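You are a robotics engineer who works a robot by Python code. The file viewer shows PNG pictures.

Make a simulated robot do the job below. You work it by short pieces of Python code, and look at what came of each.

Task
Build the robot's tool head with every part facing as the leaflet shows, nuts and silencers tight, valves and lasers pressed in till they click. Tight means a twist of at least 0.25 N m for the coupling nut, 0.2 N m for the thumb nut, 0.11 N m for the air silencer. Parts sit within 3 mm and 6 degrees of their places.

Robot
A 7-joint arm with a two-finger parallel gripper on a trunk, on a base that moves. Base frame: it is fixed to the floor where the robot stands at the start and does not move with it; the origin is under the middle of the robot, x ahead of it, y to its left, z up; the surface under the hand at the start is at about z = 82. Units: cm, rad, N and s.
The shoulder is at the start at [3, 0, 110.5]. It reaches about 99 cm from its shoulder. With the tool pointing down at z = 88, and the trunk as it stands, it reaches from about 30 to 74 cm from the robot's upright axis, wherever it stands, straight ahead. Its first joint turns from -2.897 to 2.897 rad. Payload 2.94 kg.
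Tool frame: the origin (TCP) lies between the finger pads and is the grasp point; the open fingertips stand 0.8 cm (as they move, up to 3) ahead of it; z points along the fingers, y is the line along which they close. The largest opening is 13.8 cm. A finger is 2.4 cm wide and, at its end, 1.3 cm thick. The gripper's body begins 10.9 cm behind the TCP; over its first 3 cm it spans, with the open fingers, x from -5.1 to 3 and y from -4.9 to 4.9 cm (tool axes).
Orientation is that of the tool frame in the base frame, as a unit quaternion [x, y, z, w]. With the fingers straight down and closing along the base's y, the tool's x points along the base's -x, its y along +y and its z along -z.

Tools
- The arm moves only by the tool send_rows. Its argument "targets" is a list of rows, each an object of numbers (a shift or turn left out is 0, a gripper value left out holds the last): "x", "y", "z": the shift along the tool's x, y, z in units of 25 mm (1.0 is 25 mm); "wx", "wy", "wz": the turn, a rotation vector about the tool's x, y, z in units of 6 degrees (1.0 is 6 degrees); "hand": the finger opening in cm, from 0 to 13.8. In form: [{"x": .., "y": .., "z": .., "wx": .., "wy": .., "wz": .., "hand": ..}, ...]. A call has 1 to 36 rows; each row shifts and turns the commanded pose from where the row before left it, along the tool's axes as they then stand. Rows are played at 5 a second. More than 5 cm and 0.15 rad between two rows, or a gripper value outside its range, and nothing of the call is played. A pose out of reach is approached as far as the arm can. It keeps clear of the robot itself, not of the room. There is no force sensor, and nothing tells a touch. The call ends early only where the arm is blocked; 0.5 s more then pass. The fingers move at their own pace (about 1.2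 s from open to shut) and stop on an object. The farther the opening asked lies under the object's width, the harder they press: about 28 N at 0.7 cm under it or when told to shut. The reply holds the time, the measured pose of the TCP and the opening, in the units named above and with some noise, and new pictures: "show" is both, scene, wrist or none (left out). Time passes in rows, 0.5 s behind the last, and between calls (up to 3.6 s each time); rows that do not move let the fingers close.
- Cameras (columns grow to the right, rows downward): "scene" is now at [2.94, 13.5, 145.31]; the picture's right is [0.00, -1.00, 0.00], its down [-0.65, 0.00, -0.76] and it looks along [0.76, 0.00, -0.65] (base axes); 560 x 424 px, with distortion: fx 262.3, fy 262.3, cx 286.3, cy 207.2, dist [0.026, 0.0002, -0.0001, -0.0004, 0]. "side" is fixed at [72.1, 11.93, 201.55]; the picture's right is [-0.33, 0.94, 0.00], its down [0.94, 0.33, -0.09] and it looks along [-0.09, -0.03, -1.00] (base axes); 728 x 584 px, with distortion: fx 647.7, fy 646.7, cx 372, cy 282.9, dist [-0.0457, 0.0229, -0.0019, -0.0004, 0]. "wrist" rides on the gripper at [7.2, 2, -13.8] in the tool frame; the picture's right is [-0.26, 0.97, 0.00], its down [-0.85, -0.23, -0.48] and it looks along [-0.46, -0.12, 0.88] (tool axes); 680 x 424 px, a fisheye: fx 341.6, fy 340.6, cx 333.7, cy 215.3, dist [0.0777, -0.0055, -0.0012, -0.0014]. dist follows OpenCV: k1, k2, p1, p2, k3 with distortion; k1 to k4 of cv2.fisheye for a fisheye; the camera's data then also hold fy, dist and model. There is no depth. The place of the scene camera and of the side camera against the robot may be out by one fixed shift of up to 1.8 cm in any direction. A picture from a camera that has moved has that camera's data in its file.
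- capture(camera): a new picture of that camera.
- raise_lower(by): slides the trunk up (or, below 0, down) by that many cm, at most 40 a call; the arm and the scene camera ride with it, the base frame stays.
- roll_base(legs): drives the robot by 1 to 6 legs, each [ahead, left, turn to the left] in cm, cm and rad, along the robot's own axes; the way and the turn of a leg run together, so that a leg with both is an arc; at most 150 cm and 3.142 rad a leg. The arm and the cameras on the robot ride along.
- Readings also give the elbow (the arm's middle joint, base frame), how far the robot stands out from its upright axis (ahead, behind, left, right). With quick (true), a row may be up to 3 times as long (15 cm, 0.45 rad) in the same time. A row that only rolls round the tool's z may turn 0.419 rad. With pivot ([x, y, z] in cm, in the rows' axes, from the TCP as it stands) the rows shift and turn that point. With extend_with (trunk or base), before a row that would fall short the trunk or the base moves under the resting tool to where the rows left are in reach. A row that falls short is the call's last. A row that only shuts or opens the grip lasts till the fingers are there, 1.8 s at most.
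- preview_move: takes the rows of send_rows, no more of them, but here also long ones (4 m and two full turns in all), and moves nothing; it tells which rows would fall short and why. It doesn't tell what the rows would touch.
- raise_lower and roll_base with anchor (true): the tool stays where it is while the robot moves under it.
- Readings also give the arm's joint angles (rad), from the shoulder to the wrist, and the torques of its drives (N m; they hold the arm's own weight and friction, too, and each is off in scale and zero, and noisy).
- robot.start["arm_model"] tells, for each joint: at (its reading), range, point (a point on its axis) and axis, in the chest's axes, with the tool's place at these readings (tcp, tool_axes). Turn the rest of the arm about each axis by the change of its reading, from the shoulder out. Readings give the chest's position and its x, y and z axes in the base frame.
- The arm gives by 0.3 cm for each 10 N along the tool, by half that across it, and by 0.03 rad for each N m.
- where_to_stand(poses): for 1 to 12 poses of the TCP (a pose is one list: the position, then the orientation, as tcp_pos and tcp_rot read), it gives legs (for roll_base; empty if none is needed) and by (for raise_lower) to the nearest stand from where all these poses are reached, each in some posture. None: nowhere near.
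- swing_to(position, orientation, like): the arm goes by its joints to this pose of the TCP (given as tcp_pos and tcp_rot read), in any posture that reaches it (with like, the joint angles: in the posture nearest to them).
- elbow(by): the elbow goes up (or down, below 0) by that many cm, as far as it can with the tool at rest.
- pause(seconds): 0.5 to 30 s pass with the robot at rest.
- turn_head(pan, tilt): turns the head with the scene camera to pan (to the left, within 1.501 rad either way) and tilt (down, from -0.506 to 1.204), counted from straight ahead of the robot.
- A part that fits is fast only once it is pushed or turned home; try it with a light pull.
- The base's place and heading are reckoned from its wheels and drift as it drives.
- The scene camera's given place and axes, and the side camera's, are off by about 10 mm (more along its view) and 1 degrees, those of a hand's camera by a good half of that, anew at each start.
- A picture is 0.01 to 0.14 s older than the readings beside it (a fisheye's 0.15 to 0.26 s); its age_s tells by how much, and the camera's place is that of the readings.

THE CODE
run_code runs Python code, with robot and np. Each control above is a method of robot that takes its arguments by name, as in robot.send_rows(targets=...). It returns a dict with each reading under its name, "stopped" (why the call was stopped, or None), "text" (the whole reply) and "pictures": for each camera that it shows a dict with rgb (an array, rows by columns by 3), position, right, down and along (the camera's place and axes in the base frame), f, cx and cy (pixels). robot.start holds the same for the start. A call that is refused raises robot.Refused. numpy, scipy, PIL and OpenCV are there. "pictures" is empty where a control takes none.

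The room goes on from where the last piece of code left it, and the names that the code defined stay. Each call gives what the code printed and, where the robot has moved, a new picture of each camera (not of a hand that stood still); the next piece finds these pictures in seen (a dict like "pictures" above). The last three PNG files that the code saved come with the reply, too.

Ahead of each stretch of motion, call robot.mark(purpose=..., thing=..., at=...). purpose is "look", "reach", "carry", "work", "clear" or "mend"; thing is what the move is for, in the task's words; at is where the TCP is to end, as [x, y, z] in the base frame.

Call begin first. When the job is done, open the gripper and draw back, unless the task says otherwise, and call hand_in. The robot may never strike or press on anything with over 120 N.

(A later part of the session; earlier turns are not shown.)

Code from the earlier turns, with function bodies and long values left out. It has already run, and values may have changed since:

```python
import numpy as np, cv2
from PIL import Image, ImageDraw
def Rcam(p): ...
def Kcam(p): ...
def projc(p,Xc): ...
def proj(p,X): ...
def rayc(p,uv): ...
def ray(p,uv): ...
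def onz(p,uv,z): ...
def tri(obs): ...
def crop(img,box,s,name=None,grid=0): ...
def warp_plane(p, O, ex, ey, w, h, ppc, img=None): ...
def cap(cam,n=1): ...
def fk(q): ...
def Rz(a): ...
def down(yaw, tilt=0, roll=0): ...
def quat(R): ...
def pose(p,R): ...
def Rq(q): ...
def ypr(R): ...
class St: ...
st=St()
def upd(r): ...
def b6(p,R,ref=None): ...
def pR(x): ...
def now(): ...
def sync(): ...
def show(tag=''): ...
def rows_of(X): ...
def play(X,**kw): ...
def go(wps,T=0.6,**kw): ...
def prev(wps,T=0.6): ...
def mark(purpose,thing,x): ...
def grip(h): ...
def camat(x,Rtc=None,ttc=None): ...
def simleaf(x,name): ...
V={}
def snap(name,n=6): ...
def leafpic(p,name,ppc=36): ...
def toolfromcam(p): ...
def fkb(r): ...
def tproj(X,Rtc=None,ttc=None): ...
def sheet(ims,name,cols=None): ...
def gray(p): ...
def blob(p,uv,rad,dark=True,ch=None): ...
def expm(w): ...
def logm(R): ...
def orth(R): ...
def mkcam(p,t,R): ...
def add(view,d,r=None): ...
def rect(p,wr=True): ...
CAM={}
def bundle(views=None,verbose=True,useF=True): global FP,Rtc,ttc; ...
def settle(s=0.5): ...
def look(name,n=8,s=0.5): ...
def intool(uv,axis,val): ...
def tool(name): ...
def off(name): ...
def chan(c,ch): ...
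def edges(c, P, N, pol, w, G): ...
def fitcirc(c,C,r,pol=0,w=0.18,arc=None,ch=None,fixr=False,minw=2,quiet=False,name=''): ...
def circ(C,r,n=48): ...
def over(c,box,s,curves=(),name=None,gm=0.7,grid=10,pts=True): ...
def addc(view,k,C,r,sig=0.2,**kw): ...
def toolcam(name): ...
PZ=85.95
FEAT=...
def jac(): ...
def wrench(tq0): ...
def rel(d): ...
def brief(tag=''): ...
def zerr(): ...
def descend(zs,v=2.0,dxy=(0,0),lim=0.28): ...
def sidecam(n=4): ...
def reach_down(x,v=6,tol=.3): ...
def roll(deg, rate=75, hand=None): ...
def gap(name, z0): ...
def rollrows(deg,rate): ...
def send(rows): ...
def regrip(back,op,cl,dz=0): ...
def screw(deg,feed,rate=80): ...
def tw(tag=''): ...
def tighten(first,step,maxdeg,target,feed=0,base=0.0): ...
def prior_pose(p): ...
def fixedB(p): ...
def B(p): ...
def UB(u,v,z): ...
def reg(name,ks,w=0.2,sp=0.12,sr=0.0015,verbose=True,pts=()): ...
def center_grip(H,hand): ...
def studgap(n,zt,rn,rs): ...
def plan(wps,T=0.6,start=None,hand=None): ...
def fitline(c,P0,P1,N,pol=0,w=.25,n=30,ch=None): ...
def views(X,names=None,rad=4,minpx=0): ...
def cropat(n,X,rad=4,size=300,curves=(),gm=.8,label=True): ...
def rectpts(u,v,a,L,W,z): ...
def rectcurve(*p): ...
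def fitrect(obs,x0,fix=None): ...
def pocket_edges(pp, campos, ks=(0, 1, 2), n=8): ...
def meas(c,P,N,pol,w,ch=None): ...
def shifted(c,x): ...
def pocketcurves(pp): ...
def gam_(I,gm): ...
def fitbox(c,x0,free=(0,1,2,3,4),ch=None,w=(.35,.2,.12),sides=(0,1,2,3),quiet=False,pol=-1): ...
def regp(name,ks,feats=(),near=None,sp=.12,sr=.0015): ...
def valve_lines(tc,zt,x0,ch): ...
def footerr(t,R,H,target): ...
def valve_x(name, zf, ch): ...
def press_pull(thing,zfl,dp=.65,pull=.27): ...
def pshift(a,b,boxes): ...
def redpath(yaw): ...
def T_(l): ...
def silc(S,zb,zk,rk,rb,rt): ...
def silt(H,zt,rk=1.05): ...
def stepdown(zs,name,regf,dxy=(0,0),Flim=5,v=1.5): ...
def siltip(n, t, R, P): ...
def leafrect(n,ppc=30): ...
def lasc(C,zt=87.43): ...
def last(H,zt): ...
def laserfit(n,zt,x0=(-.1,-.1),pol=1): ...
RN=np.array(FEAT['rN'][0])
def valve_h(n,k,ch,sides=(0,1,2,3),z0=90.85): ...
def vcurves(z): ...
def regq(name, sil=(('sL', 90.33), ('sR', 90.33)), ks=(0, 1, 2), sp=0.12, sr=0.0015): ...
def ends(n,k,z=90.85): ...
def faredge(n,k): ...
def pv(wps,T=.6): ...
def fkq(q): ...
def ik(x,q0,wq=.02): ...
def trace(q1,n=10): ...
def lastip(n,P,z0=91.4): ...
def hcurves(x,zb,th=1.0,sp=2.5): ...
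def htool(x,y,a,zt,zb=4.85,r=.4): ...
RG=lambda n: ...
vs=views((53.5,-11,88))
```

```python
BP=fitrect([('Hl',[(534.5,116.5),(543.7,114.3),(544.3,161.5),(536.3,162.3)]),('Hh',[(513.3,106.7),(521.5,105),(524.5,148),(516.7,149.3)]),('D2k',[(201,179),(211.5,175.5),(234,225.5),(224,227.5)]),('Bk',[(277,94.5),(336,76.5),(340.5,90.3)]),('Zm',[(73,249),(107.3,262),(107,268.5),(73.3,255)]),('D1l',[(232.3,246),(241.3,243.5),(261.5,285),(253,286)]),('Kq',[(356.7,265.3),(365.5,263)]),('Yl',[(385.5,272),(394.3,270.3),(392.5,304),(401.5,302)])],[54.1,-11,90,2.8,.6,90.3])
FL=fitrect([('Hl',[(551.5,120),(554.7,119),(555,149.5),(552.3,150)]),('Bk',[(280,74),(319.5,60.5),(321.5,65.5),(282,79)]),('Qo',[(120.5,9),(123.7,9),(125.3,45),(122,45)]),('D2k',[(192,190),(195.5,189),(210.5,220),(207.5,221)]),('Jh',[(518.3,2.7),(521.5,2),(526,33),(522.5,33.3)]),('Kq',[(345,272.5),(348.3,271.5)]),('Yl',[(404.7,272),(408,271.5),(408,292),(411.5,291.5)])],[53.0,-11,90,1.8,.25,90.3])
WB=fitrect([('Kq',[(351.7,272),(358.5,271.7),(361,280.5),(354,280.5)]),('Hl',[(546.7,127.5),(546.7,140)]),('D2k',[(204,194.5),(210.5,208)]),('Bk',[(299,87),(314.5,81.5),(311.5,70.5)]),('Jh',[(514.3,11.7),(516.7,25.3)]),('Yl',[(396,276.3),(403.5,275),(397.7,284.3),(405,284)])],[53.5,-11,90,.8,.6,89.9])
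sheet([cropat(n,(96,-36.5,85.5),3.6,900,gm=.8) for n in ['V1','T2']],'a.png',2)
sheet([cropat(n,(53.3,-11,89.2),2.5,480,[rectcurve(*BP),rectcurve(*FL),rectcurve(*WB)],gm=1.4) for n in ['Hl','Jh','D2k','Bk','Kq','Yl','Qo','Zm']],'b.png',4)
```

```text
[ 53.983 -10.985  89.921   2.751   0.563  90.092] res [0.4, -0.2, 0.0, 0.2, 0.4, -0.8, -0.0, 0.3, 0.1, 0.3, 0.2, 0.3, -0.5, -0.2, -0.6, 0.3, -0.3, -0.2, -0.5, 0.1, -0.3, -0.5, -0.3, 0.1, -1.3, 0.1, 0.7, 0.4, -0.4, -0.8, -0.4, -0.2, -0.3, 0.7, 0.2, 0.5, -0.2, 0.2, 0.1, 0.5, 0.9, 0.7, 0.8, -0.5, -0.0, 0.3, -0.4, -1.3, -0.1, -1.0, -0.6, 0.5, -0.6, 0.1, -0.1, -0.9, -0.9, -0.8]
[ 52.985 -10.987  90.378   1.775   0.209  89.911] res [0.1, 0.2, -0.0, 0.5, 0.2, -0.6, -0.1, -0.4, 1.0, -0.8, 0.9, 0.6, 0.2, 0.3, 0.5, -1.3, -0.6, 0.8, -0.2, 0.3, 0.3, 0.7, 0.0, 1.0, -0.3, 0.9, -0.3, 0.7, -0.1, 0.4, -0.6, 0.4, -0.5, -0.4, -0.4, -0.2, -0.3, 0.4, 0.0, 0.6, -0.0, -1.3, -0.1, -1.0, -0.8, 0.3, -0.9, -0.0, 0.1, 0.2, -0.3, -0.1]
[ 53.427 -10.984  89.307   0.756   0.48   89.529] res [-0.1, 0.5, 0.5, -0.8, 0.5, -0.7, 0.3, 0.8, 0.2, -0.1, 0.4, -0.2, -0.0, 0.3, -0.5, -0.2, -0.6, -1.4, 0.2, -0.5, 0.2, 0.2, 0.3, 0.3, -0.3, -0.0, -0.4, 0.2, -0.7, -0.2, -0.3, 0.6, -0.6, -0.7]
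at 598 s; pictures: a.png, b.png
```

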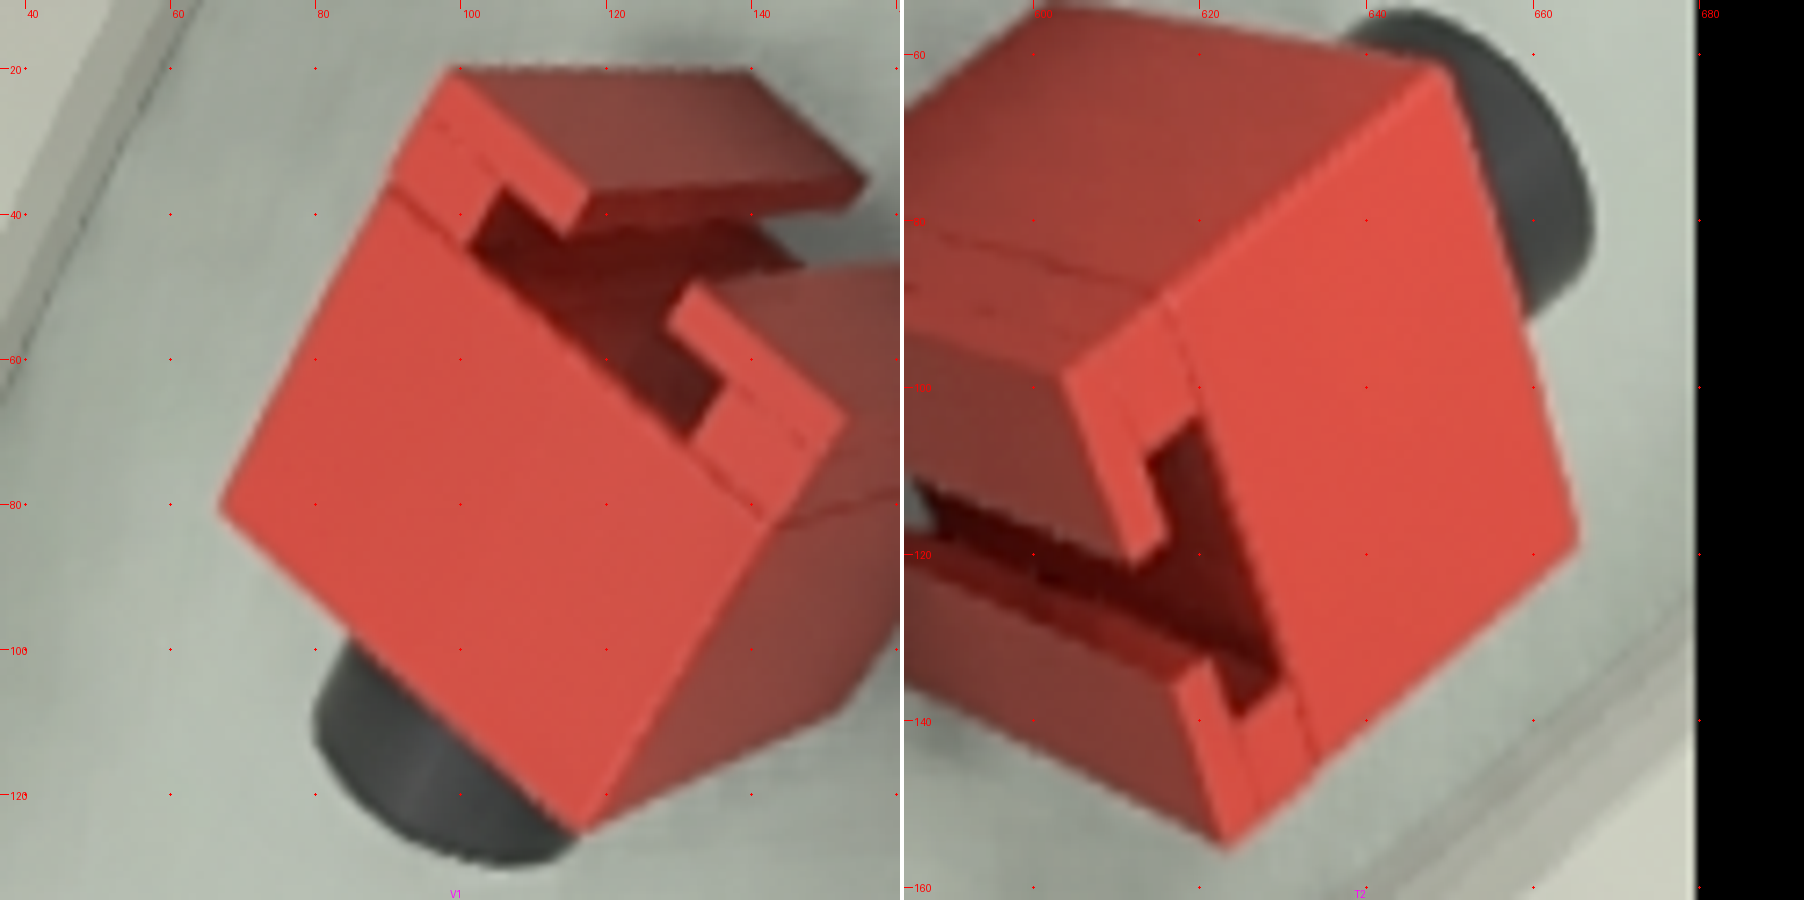

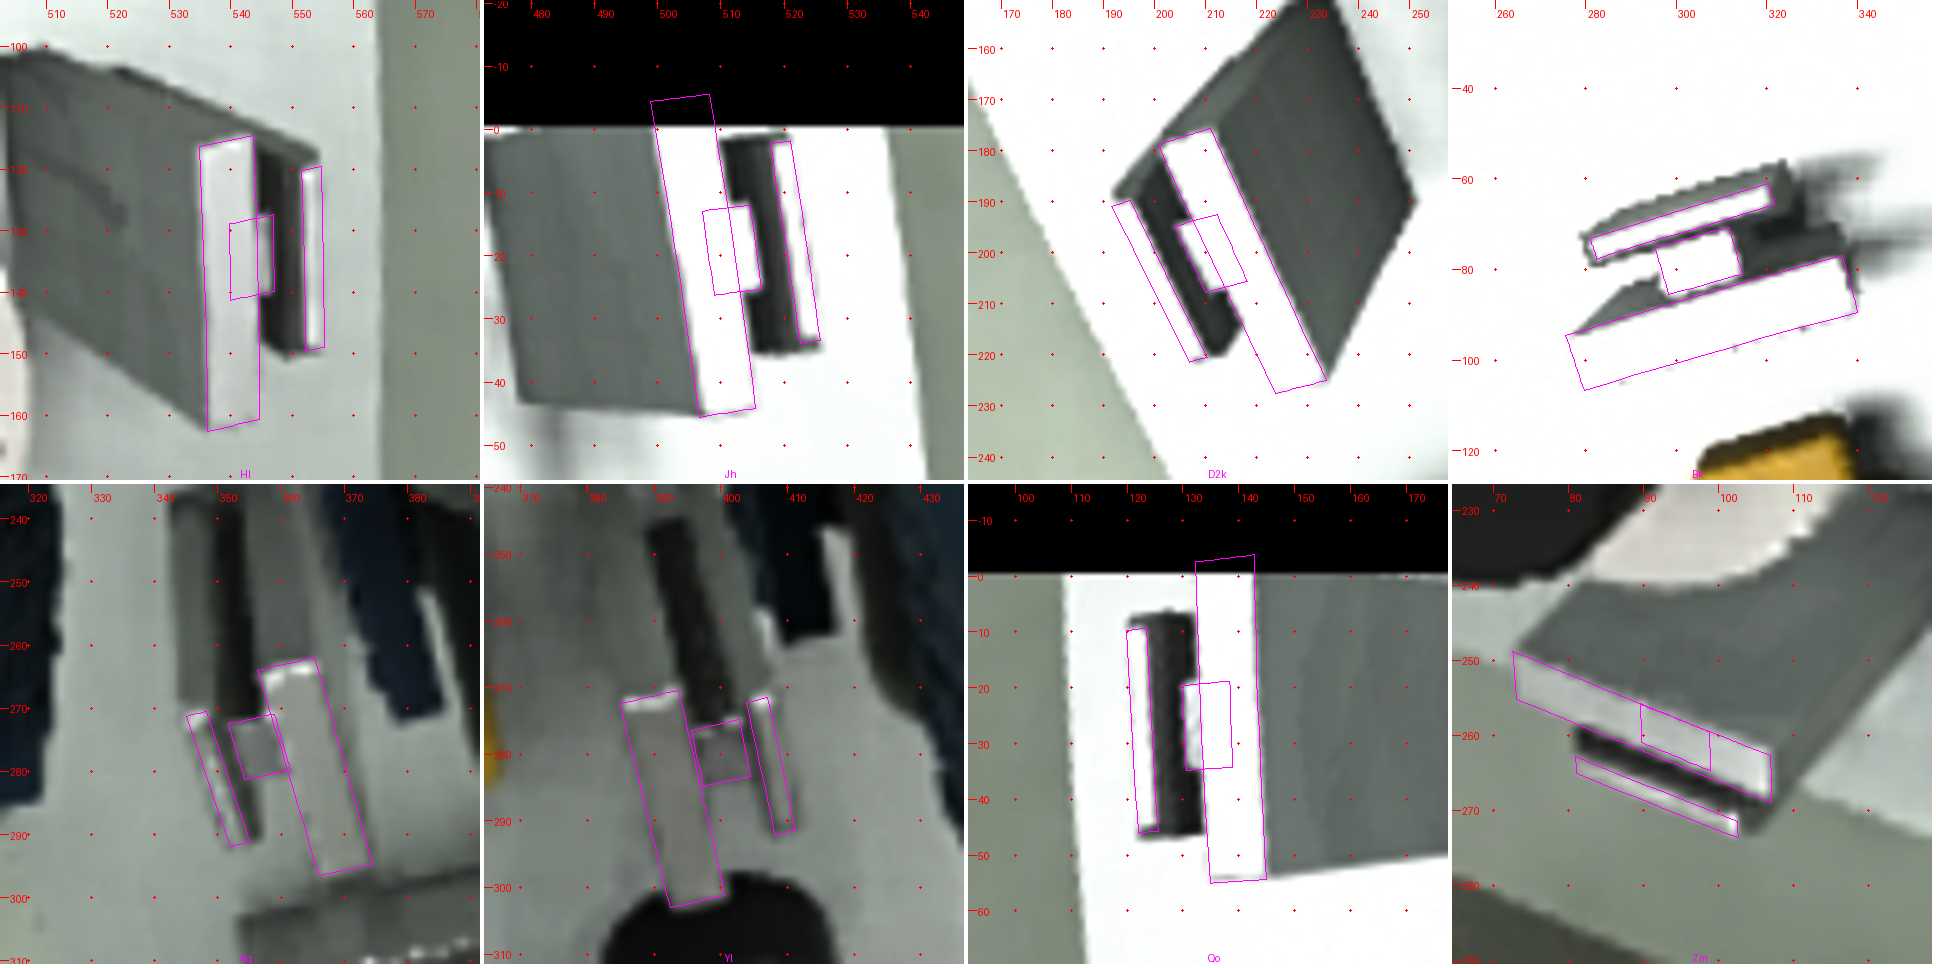

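```python
RC=fitrect([('V1',[(98.5,19.7),(153.3,68),(116.7,125.7),(66.5,80.7)]),('T2',[(603.3,98.5),(649.7,61.3),(665.7,118.5),(623.3,155.7)]),('T1',[(544,83),(585,52.5),(604,100),(566,129.5)]),('G1',[(169,325),(200,317),(192,351.5)])],[96,-36.5,90,3.6,3.8,86])
for n,ps in [('V1',[(98.5,19.7),(153.3,68),(116.7,125.7),(66.5,80.7),(106,36.3),(101,44.5),(118,36.7),(114.3,42.7),(132,49),(128.3,55.3),(136.3,63),(131.5,71.3)]),('T2',[(623.3,155.7),(603.3,98.5),(649.7,61.3),(665.7,118.5),(624.5,140),(630,134.7),(617,135.3),(621,132.3),(612,122),(616.3,117.7),(613.5,109),(620,103.7)])]:
    P=np.array([onz(CAM[n],p,RC[5]) for p in ps])[:,:2]; C=P[:4].mean(0); e=(P[2]+P[3]-P[0]-P[1]); e/=np.linalg.norm(e); nn_=np.array([e[1],-e[0]])
    print(n,C.round(2),round(np.degrees(np.arctan2(e[1],e[0])),1)); print(np.c_[(P-C)@e,(P-C)@nn_].round(2).tolist())
print('foot',onz(CAM['V1'],(186.5,61.5),81.97),onz(CAM['V1'],(153.3,68),RC[5]), onz(CAM['T2'],(560,85),81.97),onz(CAM['T2'],(603.3,98.5),RC[5]))
sheet([Image.fromarray(gam_(CAM[n]['rgb'],.8)) for n in ('T2','V1','H1','T1')],'a.png',2)
sc_=CAM['side']
print([onz(sc_,p,81.97).round(1) for p in [(100,508),(300,515),(500,521)]])
```

```text
[ 95.528 -37.005  90.589   3.683   3.771  85.95 ] res [-1.4, -0.9, -1.7, -1.0, -1.7, -0.8, -1.9, -1.2, 0.3, -0.8, -0.1, -1.1, 0.5, -0.2, -0.1, -1.2, -1.2, -0.3, -1.5, -1.0, -0.5, -1.1, -0.9, -0.6, 0.0, 0.2, -0.4, 0.4, -0.5, -0.8]
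V1 [ 95.42 -37.03] 91.0
[[-1.85, 1.89], [-1.82, -1.89], [1.85, -1.87], [1.82, 1.87], [-1.46, 1.06], [-0.98, 1.07], [-1.85, 0.5], [-1.5, 0.5], [-1.84, -0.47], [-1.48, -0.48], [-1.45, -1.04], [-0.97, -1.06]]
T2 [ 95.56 -37.03] 91.0
[[-1.85, 1.91], [-1.83, -1.91], [1.86, -1.85], [1.82, 1.85], [-1.45, 1.07], [-1.0, 1.03], [-1.82, 0.48], [-1.52, 0.5], [-1.84, -0.42], [-1.49, -0.46], [-1.47, -1.01], [-0.97, -1.01]]
foot [ 93.55866467 -38.86842123  81.97      ] [ 93.56555071 -38.88303909  85.94977459] [ 93.69684294 -38.86805894  81.97      ] [ 93.68832606 -38.89777221  85.94977459]
[array([102.8, -57.1,  82. ]), array([102.4, -21. ,  82. ]), array([102.1,  14.8,  82. ])]
at 598 s; pictures: a.png
```

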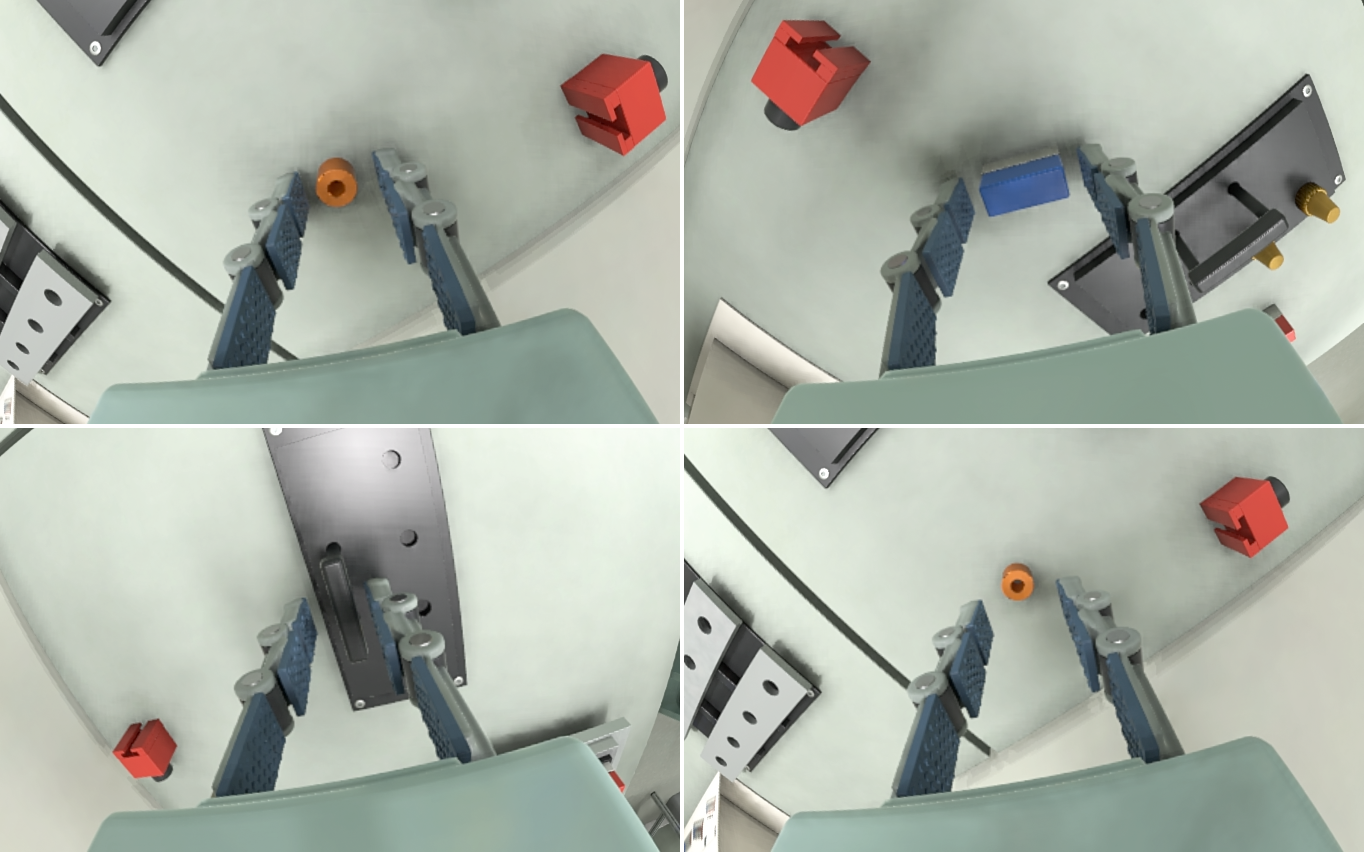

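```python
print(V['sceneA'].keys() if 'sceneA' in V else None, np.round(V['sceneA']['position'],1), np.round(V['sceneB']['position'],1))
s0=robot.start['pictures']['scene']; s1=seen['scene']
crop(s0['rgb'],(0,0,560,424),2,'a.png',20)
crop(s1['rgb'],(0,0,560,424),2,'b.png',20)
p,R,pts=fkq(st.q); print('tcp',B(p).round(1),[B(q).round(1).tolist() for q in pts])
crop(seen['side']['rgb'],(290,250,430,360),7,'c.png',10)
G=np.array([95.5,-37.03,86.8,91,0,0]); hh=G.copy(); hh[2]=91
pv([(rel([0,0,4.5]),12),(np.array([69,-14,97,90,0,0]),20),(np.array([93.5,-35.5,94,91,0,0]),24),(hh,12),(G,6)])
```

```text
dict_keys(['position', 'right', 'down', 'along', 'f', 'cx', 'cy', 'fy', 'dist', 'model', 'age_s', 'rgb', 'r', 'fixB']) [ 18.6  27.4 145.3] [ 29.   -2.2 145.4]
tcp [ 65.6 -11.2  92.1] [[27.1, -24.3, 96.7], [27.1, -24.3, 110.7], [31.0, -24.6, 120.7], [43.0, -23.9, 143.2], [51.9, -19.4, 137.0], [65.4, -11.1, 119.3], [65.5, -11.2, 112.3]]
19 rows: every row is in reach
at 598 s; pictures: scene, wrist, side, a.png, b.png, c.png
```

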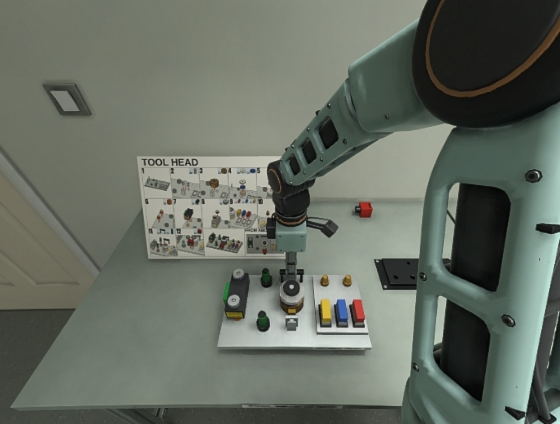

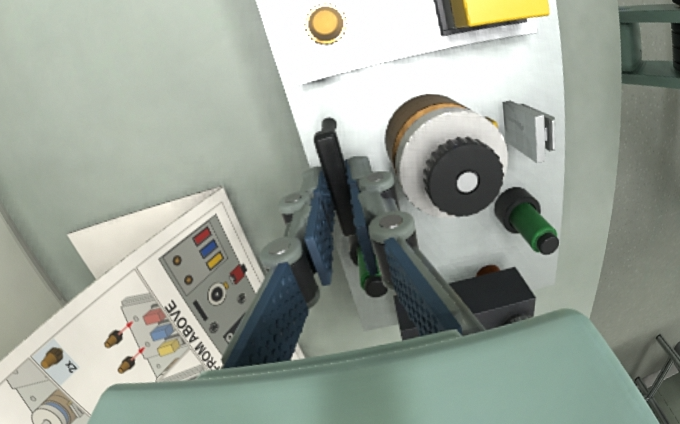

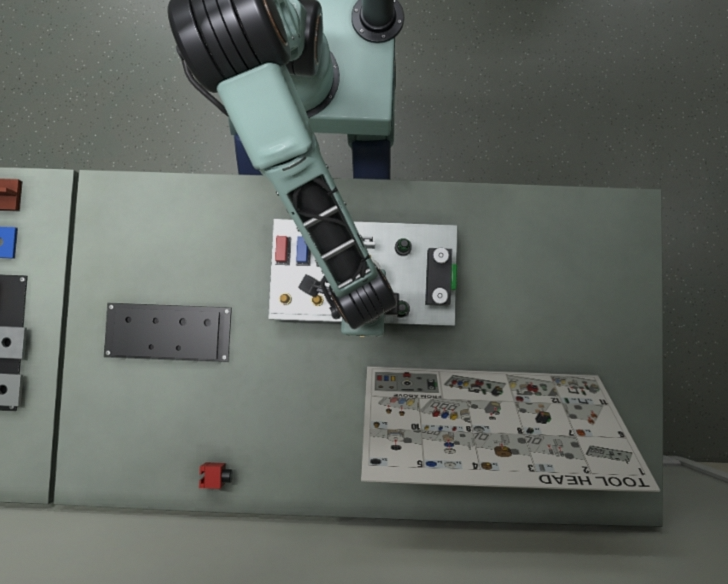

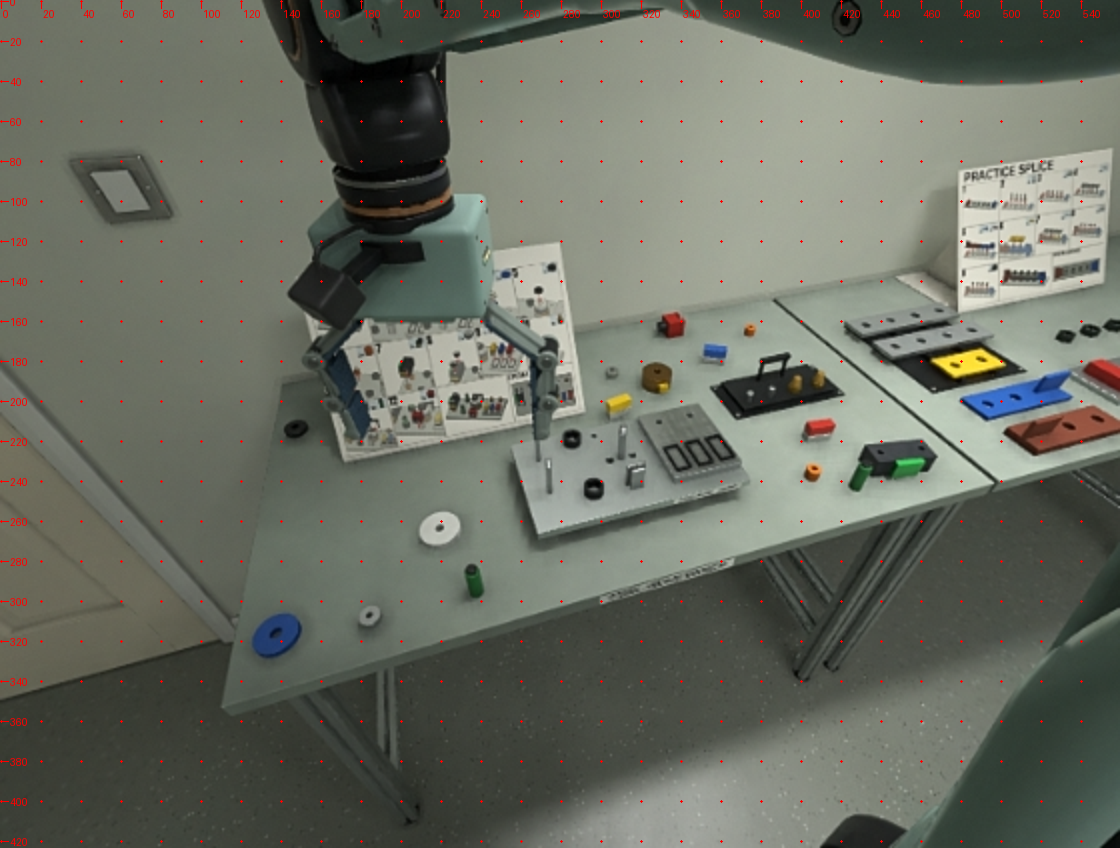

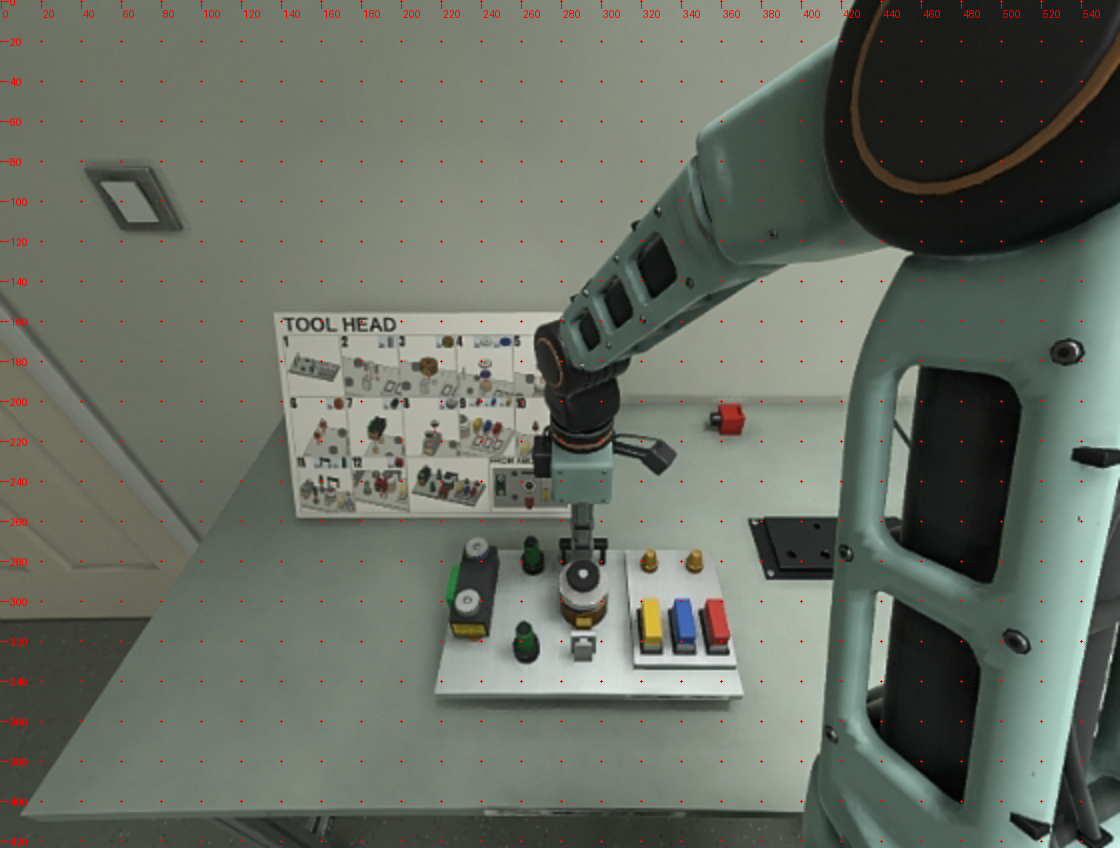

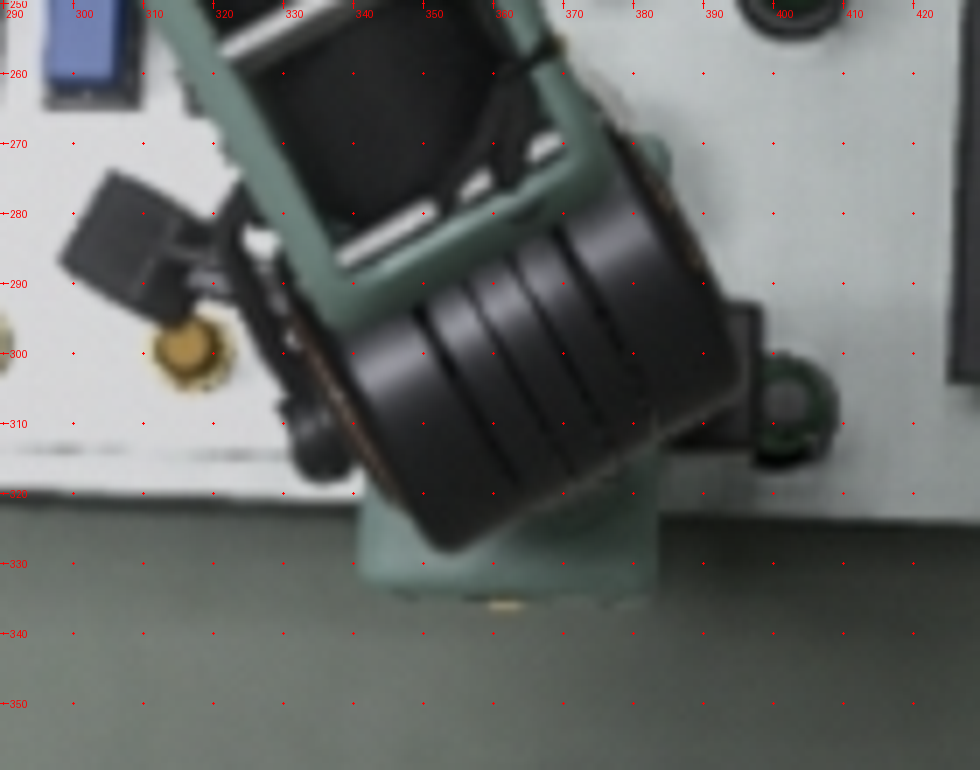

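```python
for uv in [(5,309),(70,308)]: print('door foot',B(onz(s1,uv,0)).round(1))
print('door foot start',B(onz(s0,(5,349),0)).round(1),B(onz(s0,(110,320),0)).round(1))
for a_,b_ in [((34,78),(42,82)),((86,107),(90,114)),((72,76),(75,82))]: print('switch',B(tri([(s0,a_),(s1,b_)])[0]).round(1))
print('side floor/wall',[onz(CAM['side'],(700,462),z).round(1) for z in (0,8)])
print('bench back edge',B(onz(s1,(330,202),81.97)).round(1),B(onz(s1,(330,198),81.97)).round(1))
for z in (103,108): print('hand',z,(onz(CAM['side'],(362,336),z)-[65.53,-10.96,0]).round(1))
print('wrist drum',(onz(CAM['side'],(353,328),119.3)-[65.53,-10.96,0]).round(1),(onz(CAM['side'],(395,305),119.3)-[65.53,-10.96,0]).round(1))
c=CAM['V1']; print([onz(c,p,81.97).round(1) for p in [(30,70),(10,130),(55,20)]])
Image.fromarray(gam_(c['rgb'],.8)).crop((0,0,200,200)).resize((800,800),Image.LANCZOS).save('a.png')
```

```text
door foot [107.2 149.8   0. ]
door foot [106.9 113.9   0. ]
door foot start [104.3 131.8   0. ] [104.4  84.9   0. ]
switch [105.5  55.6 123.1]
switch [104.9  46.7 114.6]
switch [104.7  46.2 123.4]
side floor/wall [array([103.6,  92.5,   0. ]), array([102.3,  88.5,   8. ])]
bench back edge [103.3 -27.7  82. ] [105.7 -28.   82. ]
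hand 103 [  4.7   0.1 103. ]
hand 108 [  4.8   0.2 108. ]
wrist drum [  4.   -0.8 119.3] [  1.    4.4 119.3]
[array([102.7, -31.1,  82. ]), array([102.4, -25.9,  82. ]), array([102.6, -35.2,  82. ])]
at 598 s; pictures: a.png
```

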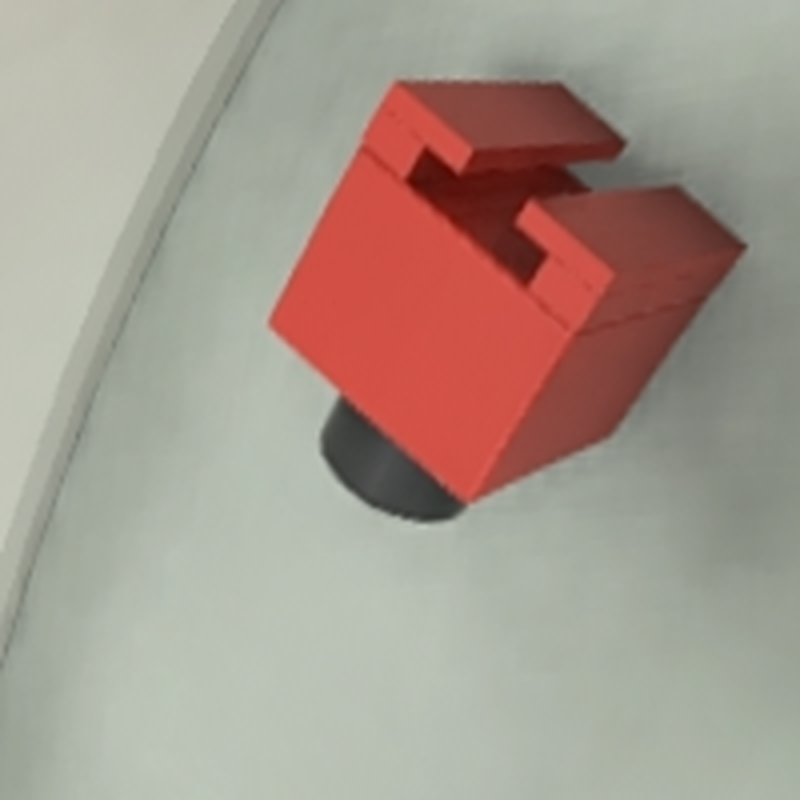

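```python
up=st.c.copy(); up[2]=95.5
G=np.array([95.48,-37.1,86.85,91,0,0]); hh=G.copy(); hh[2]=90.8
x0=st.c.copy(); x0[2]=91.93
wps=[(up,10),(np.array([69,-14.5,96.8,90,0,0]),20,2.6),(np.array([93.3,-35.3,94,91,0,0]),24,5.9),(hh,11),(G,6)]
mark('clear','handle',up); send([{'z':-.42/2.5},{'hand':2.1}])
assert pv(wps)
mark('reach','camera',G)
go(wps); show(); look('C1')
tc=toolcam('C1'); zt=(now()[2]+st.c[2])/2-85.95
Hc=fitbox(tc,[0,0,0,3.68,3.78,zt],ch=(1,-1,0),sides=(0,1,2),free=(0,1,2))
def camcurves(x):
    e=np.array([np.cos(np.radians(x[2])),np.sin(np.radians(x[2])),0]); C=np.array([x[0],x[1],0.])+1.225*e
    return [rectcurve(*x),rectcurve(*x[:5],x[5]+4.0),rectcurve(C[0],C[1],x[2],.49,2.1,x[5])]
CAM['t']=tc; cropat('t',(0.5,0,zt+1.5),4.6,800,camcurves(Hc)).save('a.png')
```

```text
18 rows: every row is in reach
 t 602.7 at [95.47, -37.0, 86.84, 90.93, -0.16, 0.03] err [-0.01, 0.1, -0.01, -0.07, -0.16, 0.03] w 5.84 stop None
   q [0.28, 1.23, 0.34, 0.61, -0.34, 1.33, -1.67] tq [1.03, -25.93, 1.2, -7.68, 0.1, -0.28, -0.03] chest z 110.53
box [-0.109  0.09   0.16   3.68   3.78   0.9  ] mad 0.15 n 66 66
at 603 s; pictures: scene, wrist, side, a.png
```

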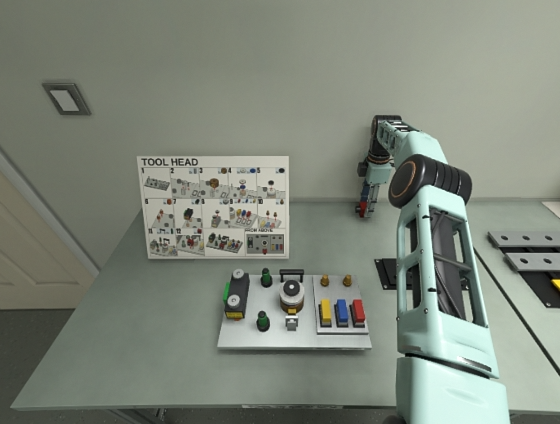

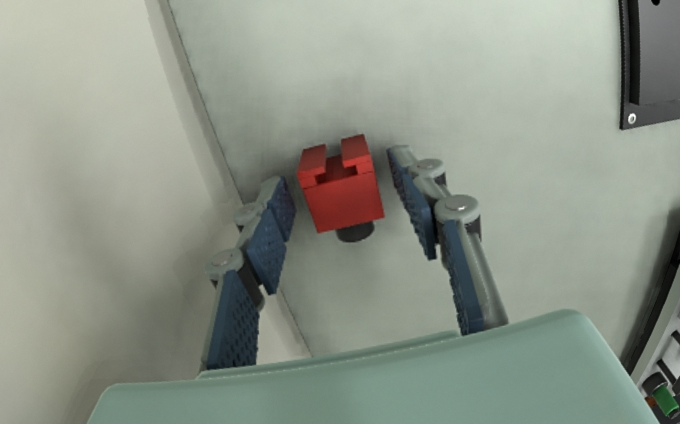

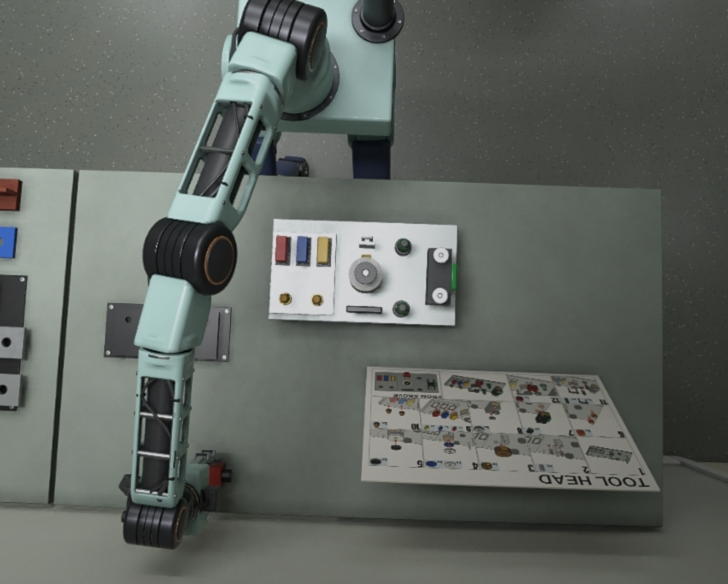

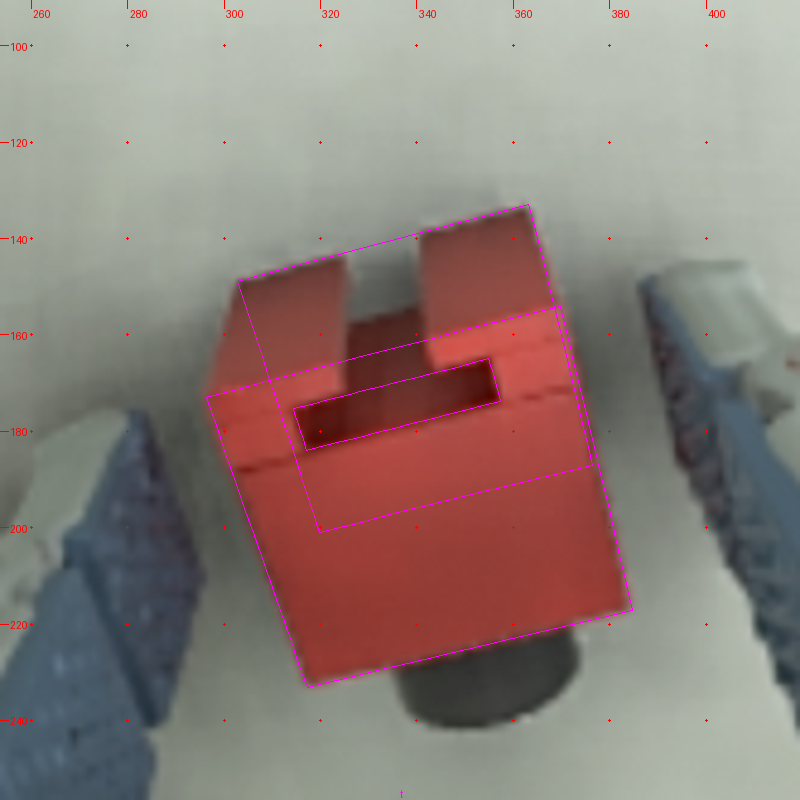

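```python
center_grip([0,Hc[1]],2.8); show('grip'); look('Cg',s=0); assert 3.6<st.w<3.95
tc=toolcam('Cg'); Hc=fitbox(tc,[Hc[0],0,0,3.68,3.78,zt],ch=(1,-1,0),sides=(1,),free=(0,2))
def camfoot(n,x0,pol=-1):
    tc=toolcam(n); o=[fitline(tc,[x0+1.84,s*.7,zt+4.0],[x0+1.84,s*1.7,zt+4.0],[1,0,0],pol,.2,n=12,ch=(1,-1,0)) for s in(1,-1)]
    sl=fitline(tc,[x0+.98,-.9,zt],[x0+.98,.9,zt],[-1,0,0],1,.15)
    print(n,'back foot edge',(x0+1.84+np.array(o)).round(3).tolist(),'slot floor at top',(x0+.98-sl).round(3)); return x0+1.84+np.mean(o)
camfoot('C1',Hc[0]); xb=camfoot('Cg',Hc[0])
HS=np.array([Hc[0]+1.225,0,zt+4.0]); RL=np.array([52.985,-10.985])
tg=np.array([RL[0]-HS[0]-.08,RL[1]-.12,90.55+HS[2],179.8,0,0])
wps=[(rel([0,0,3.2]),8),(np.array([87,-33,99.3,98,0,0]),18),(np.array([56,-15.5,99.9,170,0,0]),24),(tg+[0,0,3,0,0,0],12),(tg,6)]
assert pv(wps); mark('carry','camera',np.r_[tg[:2],PZ+HS[2]]); go(wps); show(); look('Ch')
cropat('Ch',(53,-11,90),6,900,[rectcurve(*BP),rectcurve(*FL)]).save('a.png')
```

```text
grip t 604.2 at [95.47, -37.0, 86.86, 90.93, -0.0, 0.0] err [0.07, 0.1, 0.01, -0.07, -0.0, 0.0] w 3.78 stop None
   q [0.28, 1.23, 0.34, 0.61, -0.34, 1.33, -1.67] tq [0.72, -25.02, 1.25, -7.99, 0.14, -0.22, -0.09] chest z 110.53
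box [-0.094  0.    -0.038  3.68   3.78   0.9  ] mad 0.09 n 22 22
C1 back foot edge [[1.715, 1.705], [1.717, 1.721]] slot floor at top [0.832 0.832]
Cg back foot edge [[1.732, 1.725], [1.73, 1.728]] slot floor at top [0.844 0.846]
24 rows: every row is in reach
 t 610.0 at [51.75, -10.99, 95.4, 179.95, -0.03, -0.23] err [-0.02, 0.12, -0.05, 0.15, -0.03, -0.23] w 3.78 stop None
   q [1.28, 0.13, 1.83, 2.45, -0.19, 0.73, -2.46] tq [0.91, 0.87, 1.11, -6.68, 0.02, -0.15, -0.01] chest z 110.55
at 611 s; pictures: scene, wrist, side, a.png
```

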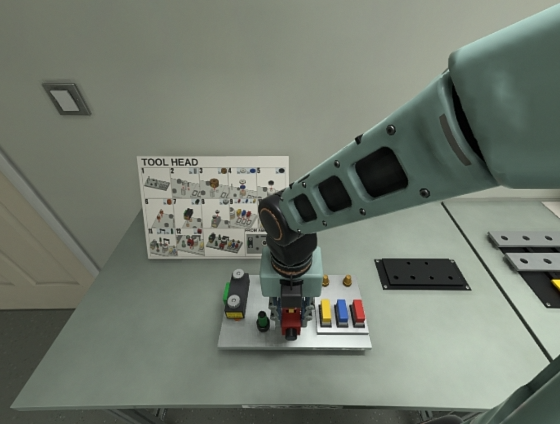

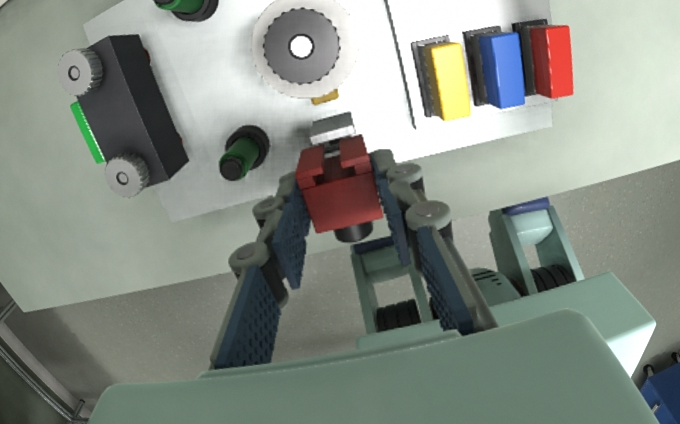

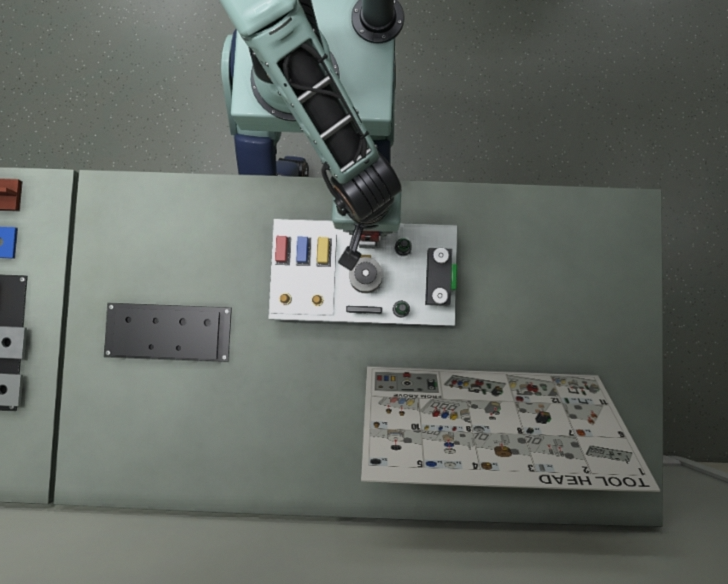

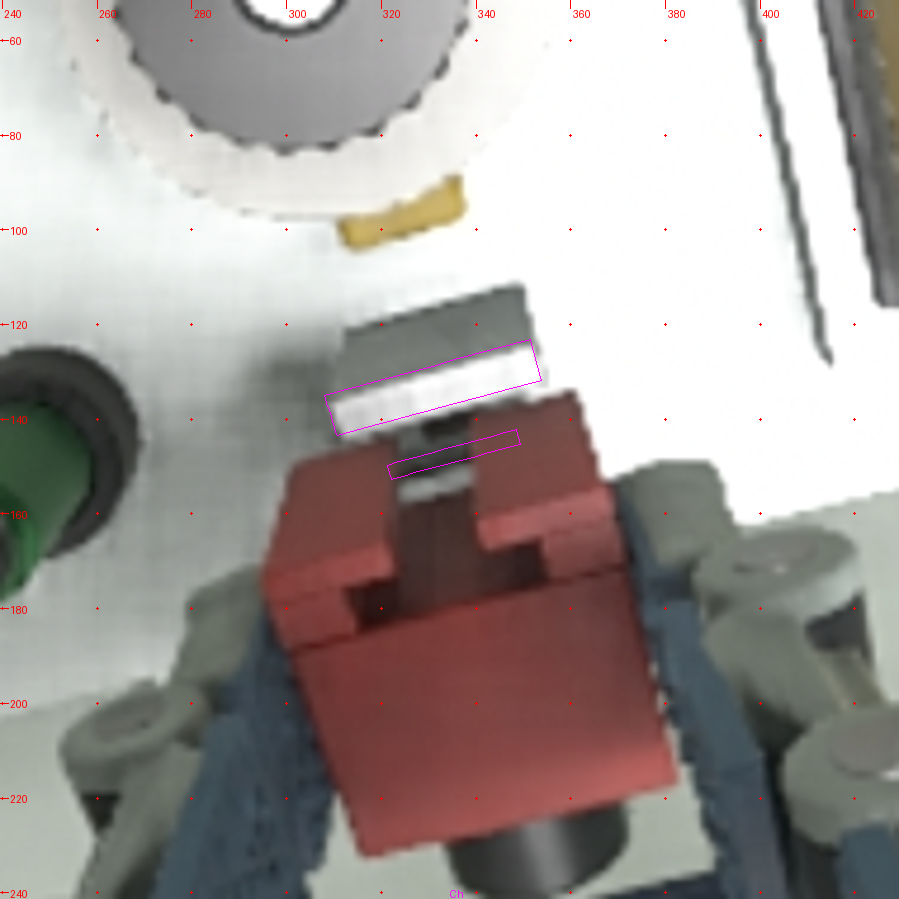

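```python
FEAT['rNc']=([RN[0],RN[1],91.47],.7,1,{'arc':[(60,180)],'fixr':True})
def railreg(n):
    t,R=reg(n,['Ct','rNc'],w=.3); c=CAM[n]
    top=fitline(c,[54.27,-12.1,90.09],[54.27,-9.9,90.09],[1,0,0],-1,.2); ft=fitline(c,[54.28,-12.1,PZ],[54.28,-9.9,PZ],[1,0,0],1,.2)
    sl=fitline(c,[54.28,-9.6,86.6],[54.28,-9.6,89.6],[0,1,0],1,.2,n=14); sr=fitline(c,[54.28,-12.37,86.6],[54.28,-12.37,89.6],[0,-1,0],1,.2,n=14)
    print(' rail: top edge',top.round(3),'foot edge',ft.round(3),'left',sl.round(3),'right',sr.round(3)); return t,R,top.mean(),(sl.mean()-sr.mean())/2
t,R,du,dv=railreg('Ch')
xb=camfoot('Ch',Hc[0]); tc=toolcam('Ch')
ys=[fitline(tc,[1.73,s*1.89,zt+1.0],[1.73,s*1.89,zt+3.8],[0,s,0],-1,.2,ch=(1,-1,0)) for s in (1,-1)]; print('sides',ys)
yl=[fitline(tc,[1.4,s*.48,zt+1.0],[1.4,s*.48,zt+3.0],[0,-s,0],-1,.2,ch=(1,-1,0)) for s in (1,-1)]; print('lips',yl)
HS=np.array([xb-.615,0,zt+4.0]); print(HS); d=footerr(t,R,HS,RL)
CAM['t']=tc
Pw=lambda X:(R.T@(np.array(X)-t).T).T
over(tc,(290,105,385,200),9,[Pw(rectcurve(*BP)),Pw(rectcurve(*FL)),rectcurve(HS[0],0,0,.49,2.1,zt+4),rectcurve(xb-1.84,0,0,3.68,3.78,zt+4)],'a.png',gm=.8,pts=False)
```

```text
reg Ch d [-0.07 -0.11 -0.05] [-0.01 -0.   -0.04] res [[0.1, 0.1], [-0.1, -0.1]] dr [-0.01  0.  ]
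   tool [ 51.956 -10.863  95.35 ] [179.99  -0.07  -0.22] off [ 0.18  0.24 -0.1   0.19 -0.07 -0.22]
 rail: top edge [ 0.003 -0.02 ] foot edge [0.002 0.014] left [ 0.029 -0.159] right [-0.022 -0.004]
Ch back foot edge [[1.709, 1.686], [1.707, 1.73]] slot floor at top [0.806 0.805]
sides [array([ 0.00902084, -0.01702117]), array([0.00885871, 0.01512198])]
lips [array([0.05500017, 0.08271688]), array([-0.12974015, -0.10698901])]
[1.09298973 0.         4.9       ]
foot [ 53.055 -10.844  90.451] need [-0.07  -0.141]
at 611 s; pictures: a.png
```

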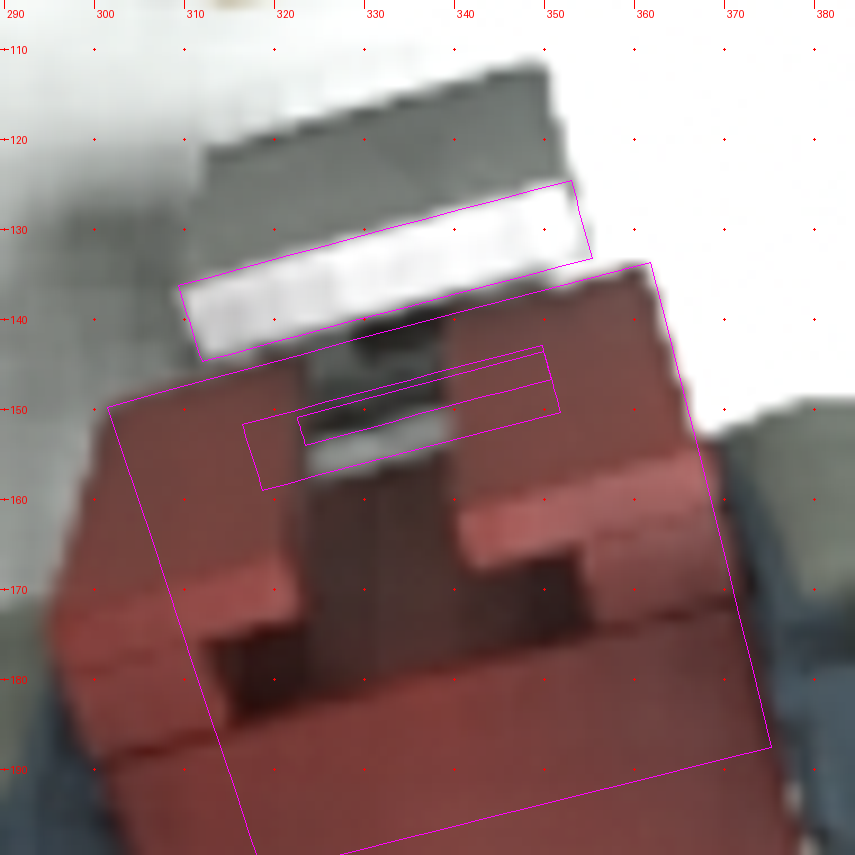

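```python
TQ0=st.tq.copy(); HS[0]=1.10
descend([95.2],v=1.2,dxy=(-.075,-.14)); look('Ci'); t,R,du,dv=railreg('Ci'); d=footerr(t,R,HS,RL)
if np.abs(d).max()<.09:
    descend([94.4],v=1.5,dxy=d*.7); look('Ck',s=0); t,R,du,dv=railreg('Ck'); d=footerr(t,R,HS,RL); camfoot('Ck',Hc[0])
n=list(CAM)[-1] if list(CAM)[-1]!='t' else list(CAM)[-2]
tc=toolcam(n); over(tc,(290,105,385,200),8,[Pw(rectcurve(*BP)),Pw(rectcurve(*FL))],'a.png',gm=.8,pts=False)
```

```text
z95.2 at [51.78, -11.25, 95.18, 179.84] err [0.08, -0.0, -0.02, 0.04, -0.05, -0.34] w 3.78 F [8.4, 5.2, -6.9, -0.9, 2.8, 0.2] tq7 -0.05 
reg Ci d [-0.   -0.04  0.03] [ 0.01  0.   -0.  ] res [[0.0, -0.0], [-0.0, 0.1]] dr [-0.01  0.  ]
   tool [ 51.955 -11.083  95.179] [-179.99   -0.03   -0.2 ] off [   0.26    0.16   -0.02 -359.79   -0.03   -0.2 ]
 rail: top edge [-0.003 -0.032] foot edge [-0.02 -0.  ] left [-0.002 -0.134] right [-0.007  0.028]
foot [ 53.058 -11.066  90.28 ] need [-0.073  0.081]
z94.4 at [51.61, -11.25, 94.83, 179.72] err [-0.04, -0.06, 0.43, -0.08, 0.13, 0.1] w 3.78 F [-12.7, -6.1, 25.3, 0.3, -1.2, -0.1] tq7 -0.14 
reg Ck d [ 0.09 -0.06  0.19] [ 0.04 -0.   -0.05] res [[0.2, -0.1], [-0.3, 0.1]] dr [-0.01  0.  ]
   tool [ 51.915 -11.05   94.947] [179.82   0.09   0.04] off [0.27 0.14 0.55 0.02 0.09 0.04]
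 rail: top edge [-0.004 -0.036] foot edge [-0.038 -0.007] left [-0.059  0.117] right [-0.002  0.024]
foot [ 53.007 -11.057  90.046] need [-0.022  0.072]
Ck back foot edge [[1.681, 1.744], [1.711, 1.738]] slot floor at top [0.77  0.769]
at 613 s; pictures: scene, wrist, side, a.png
```

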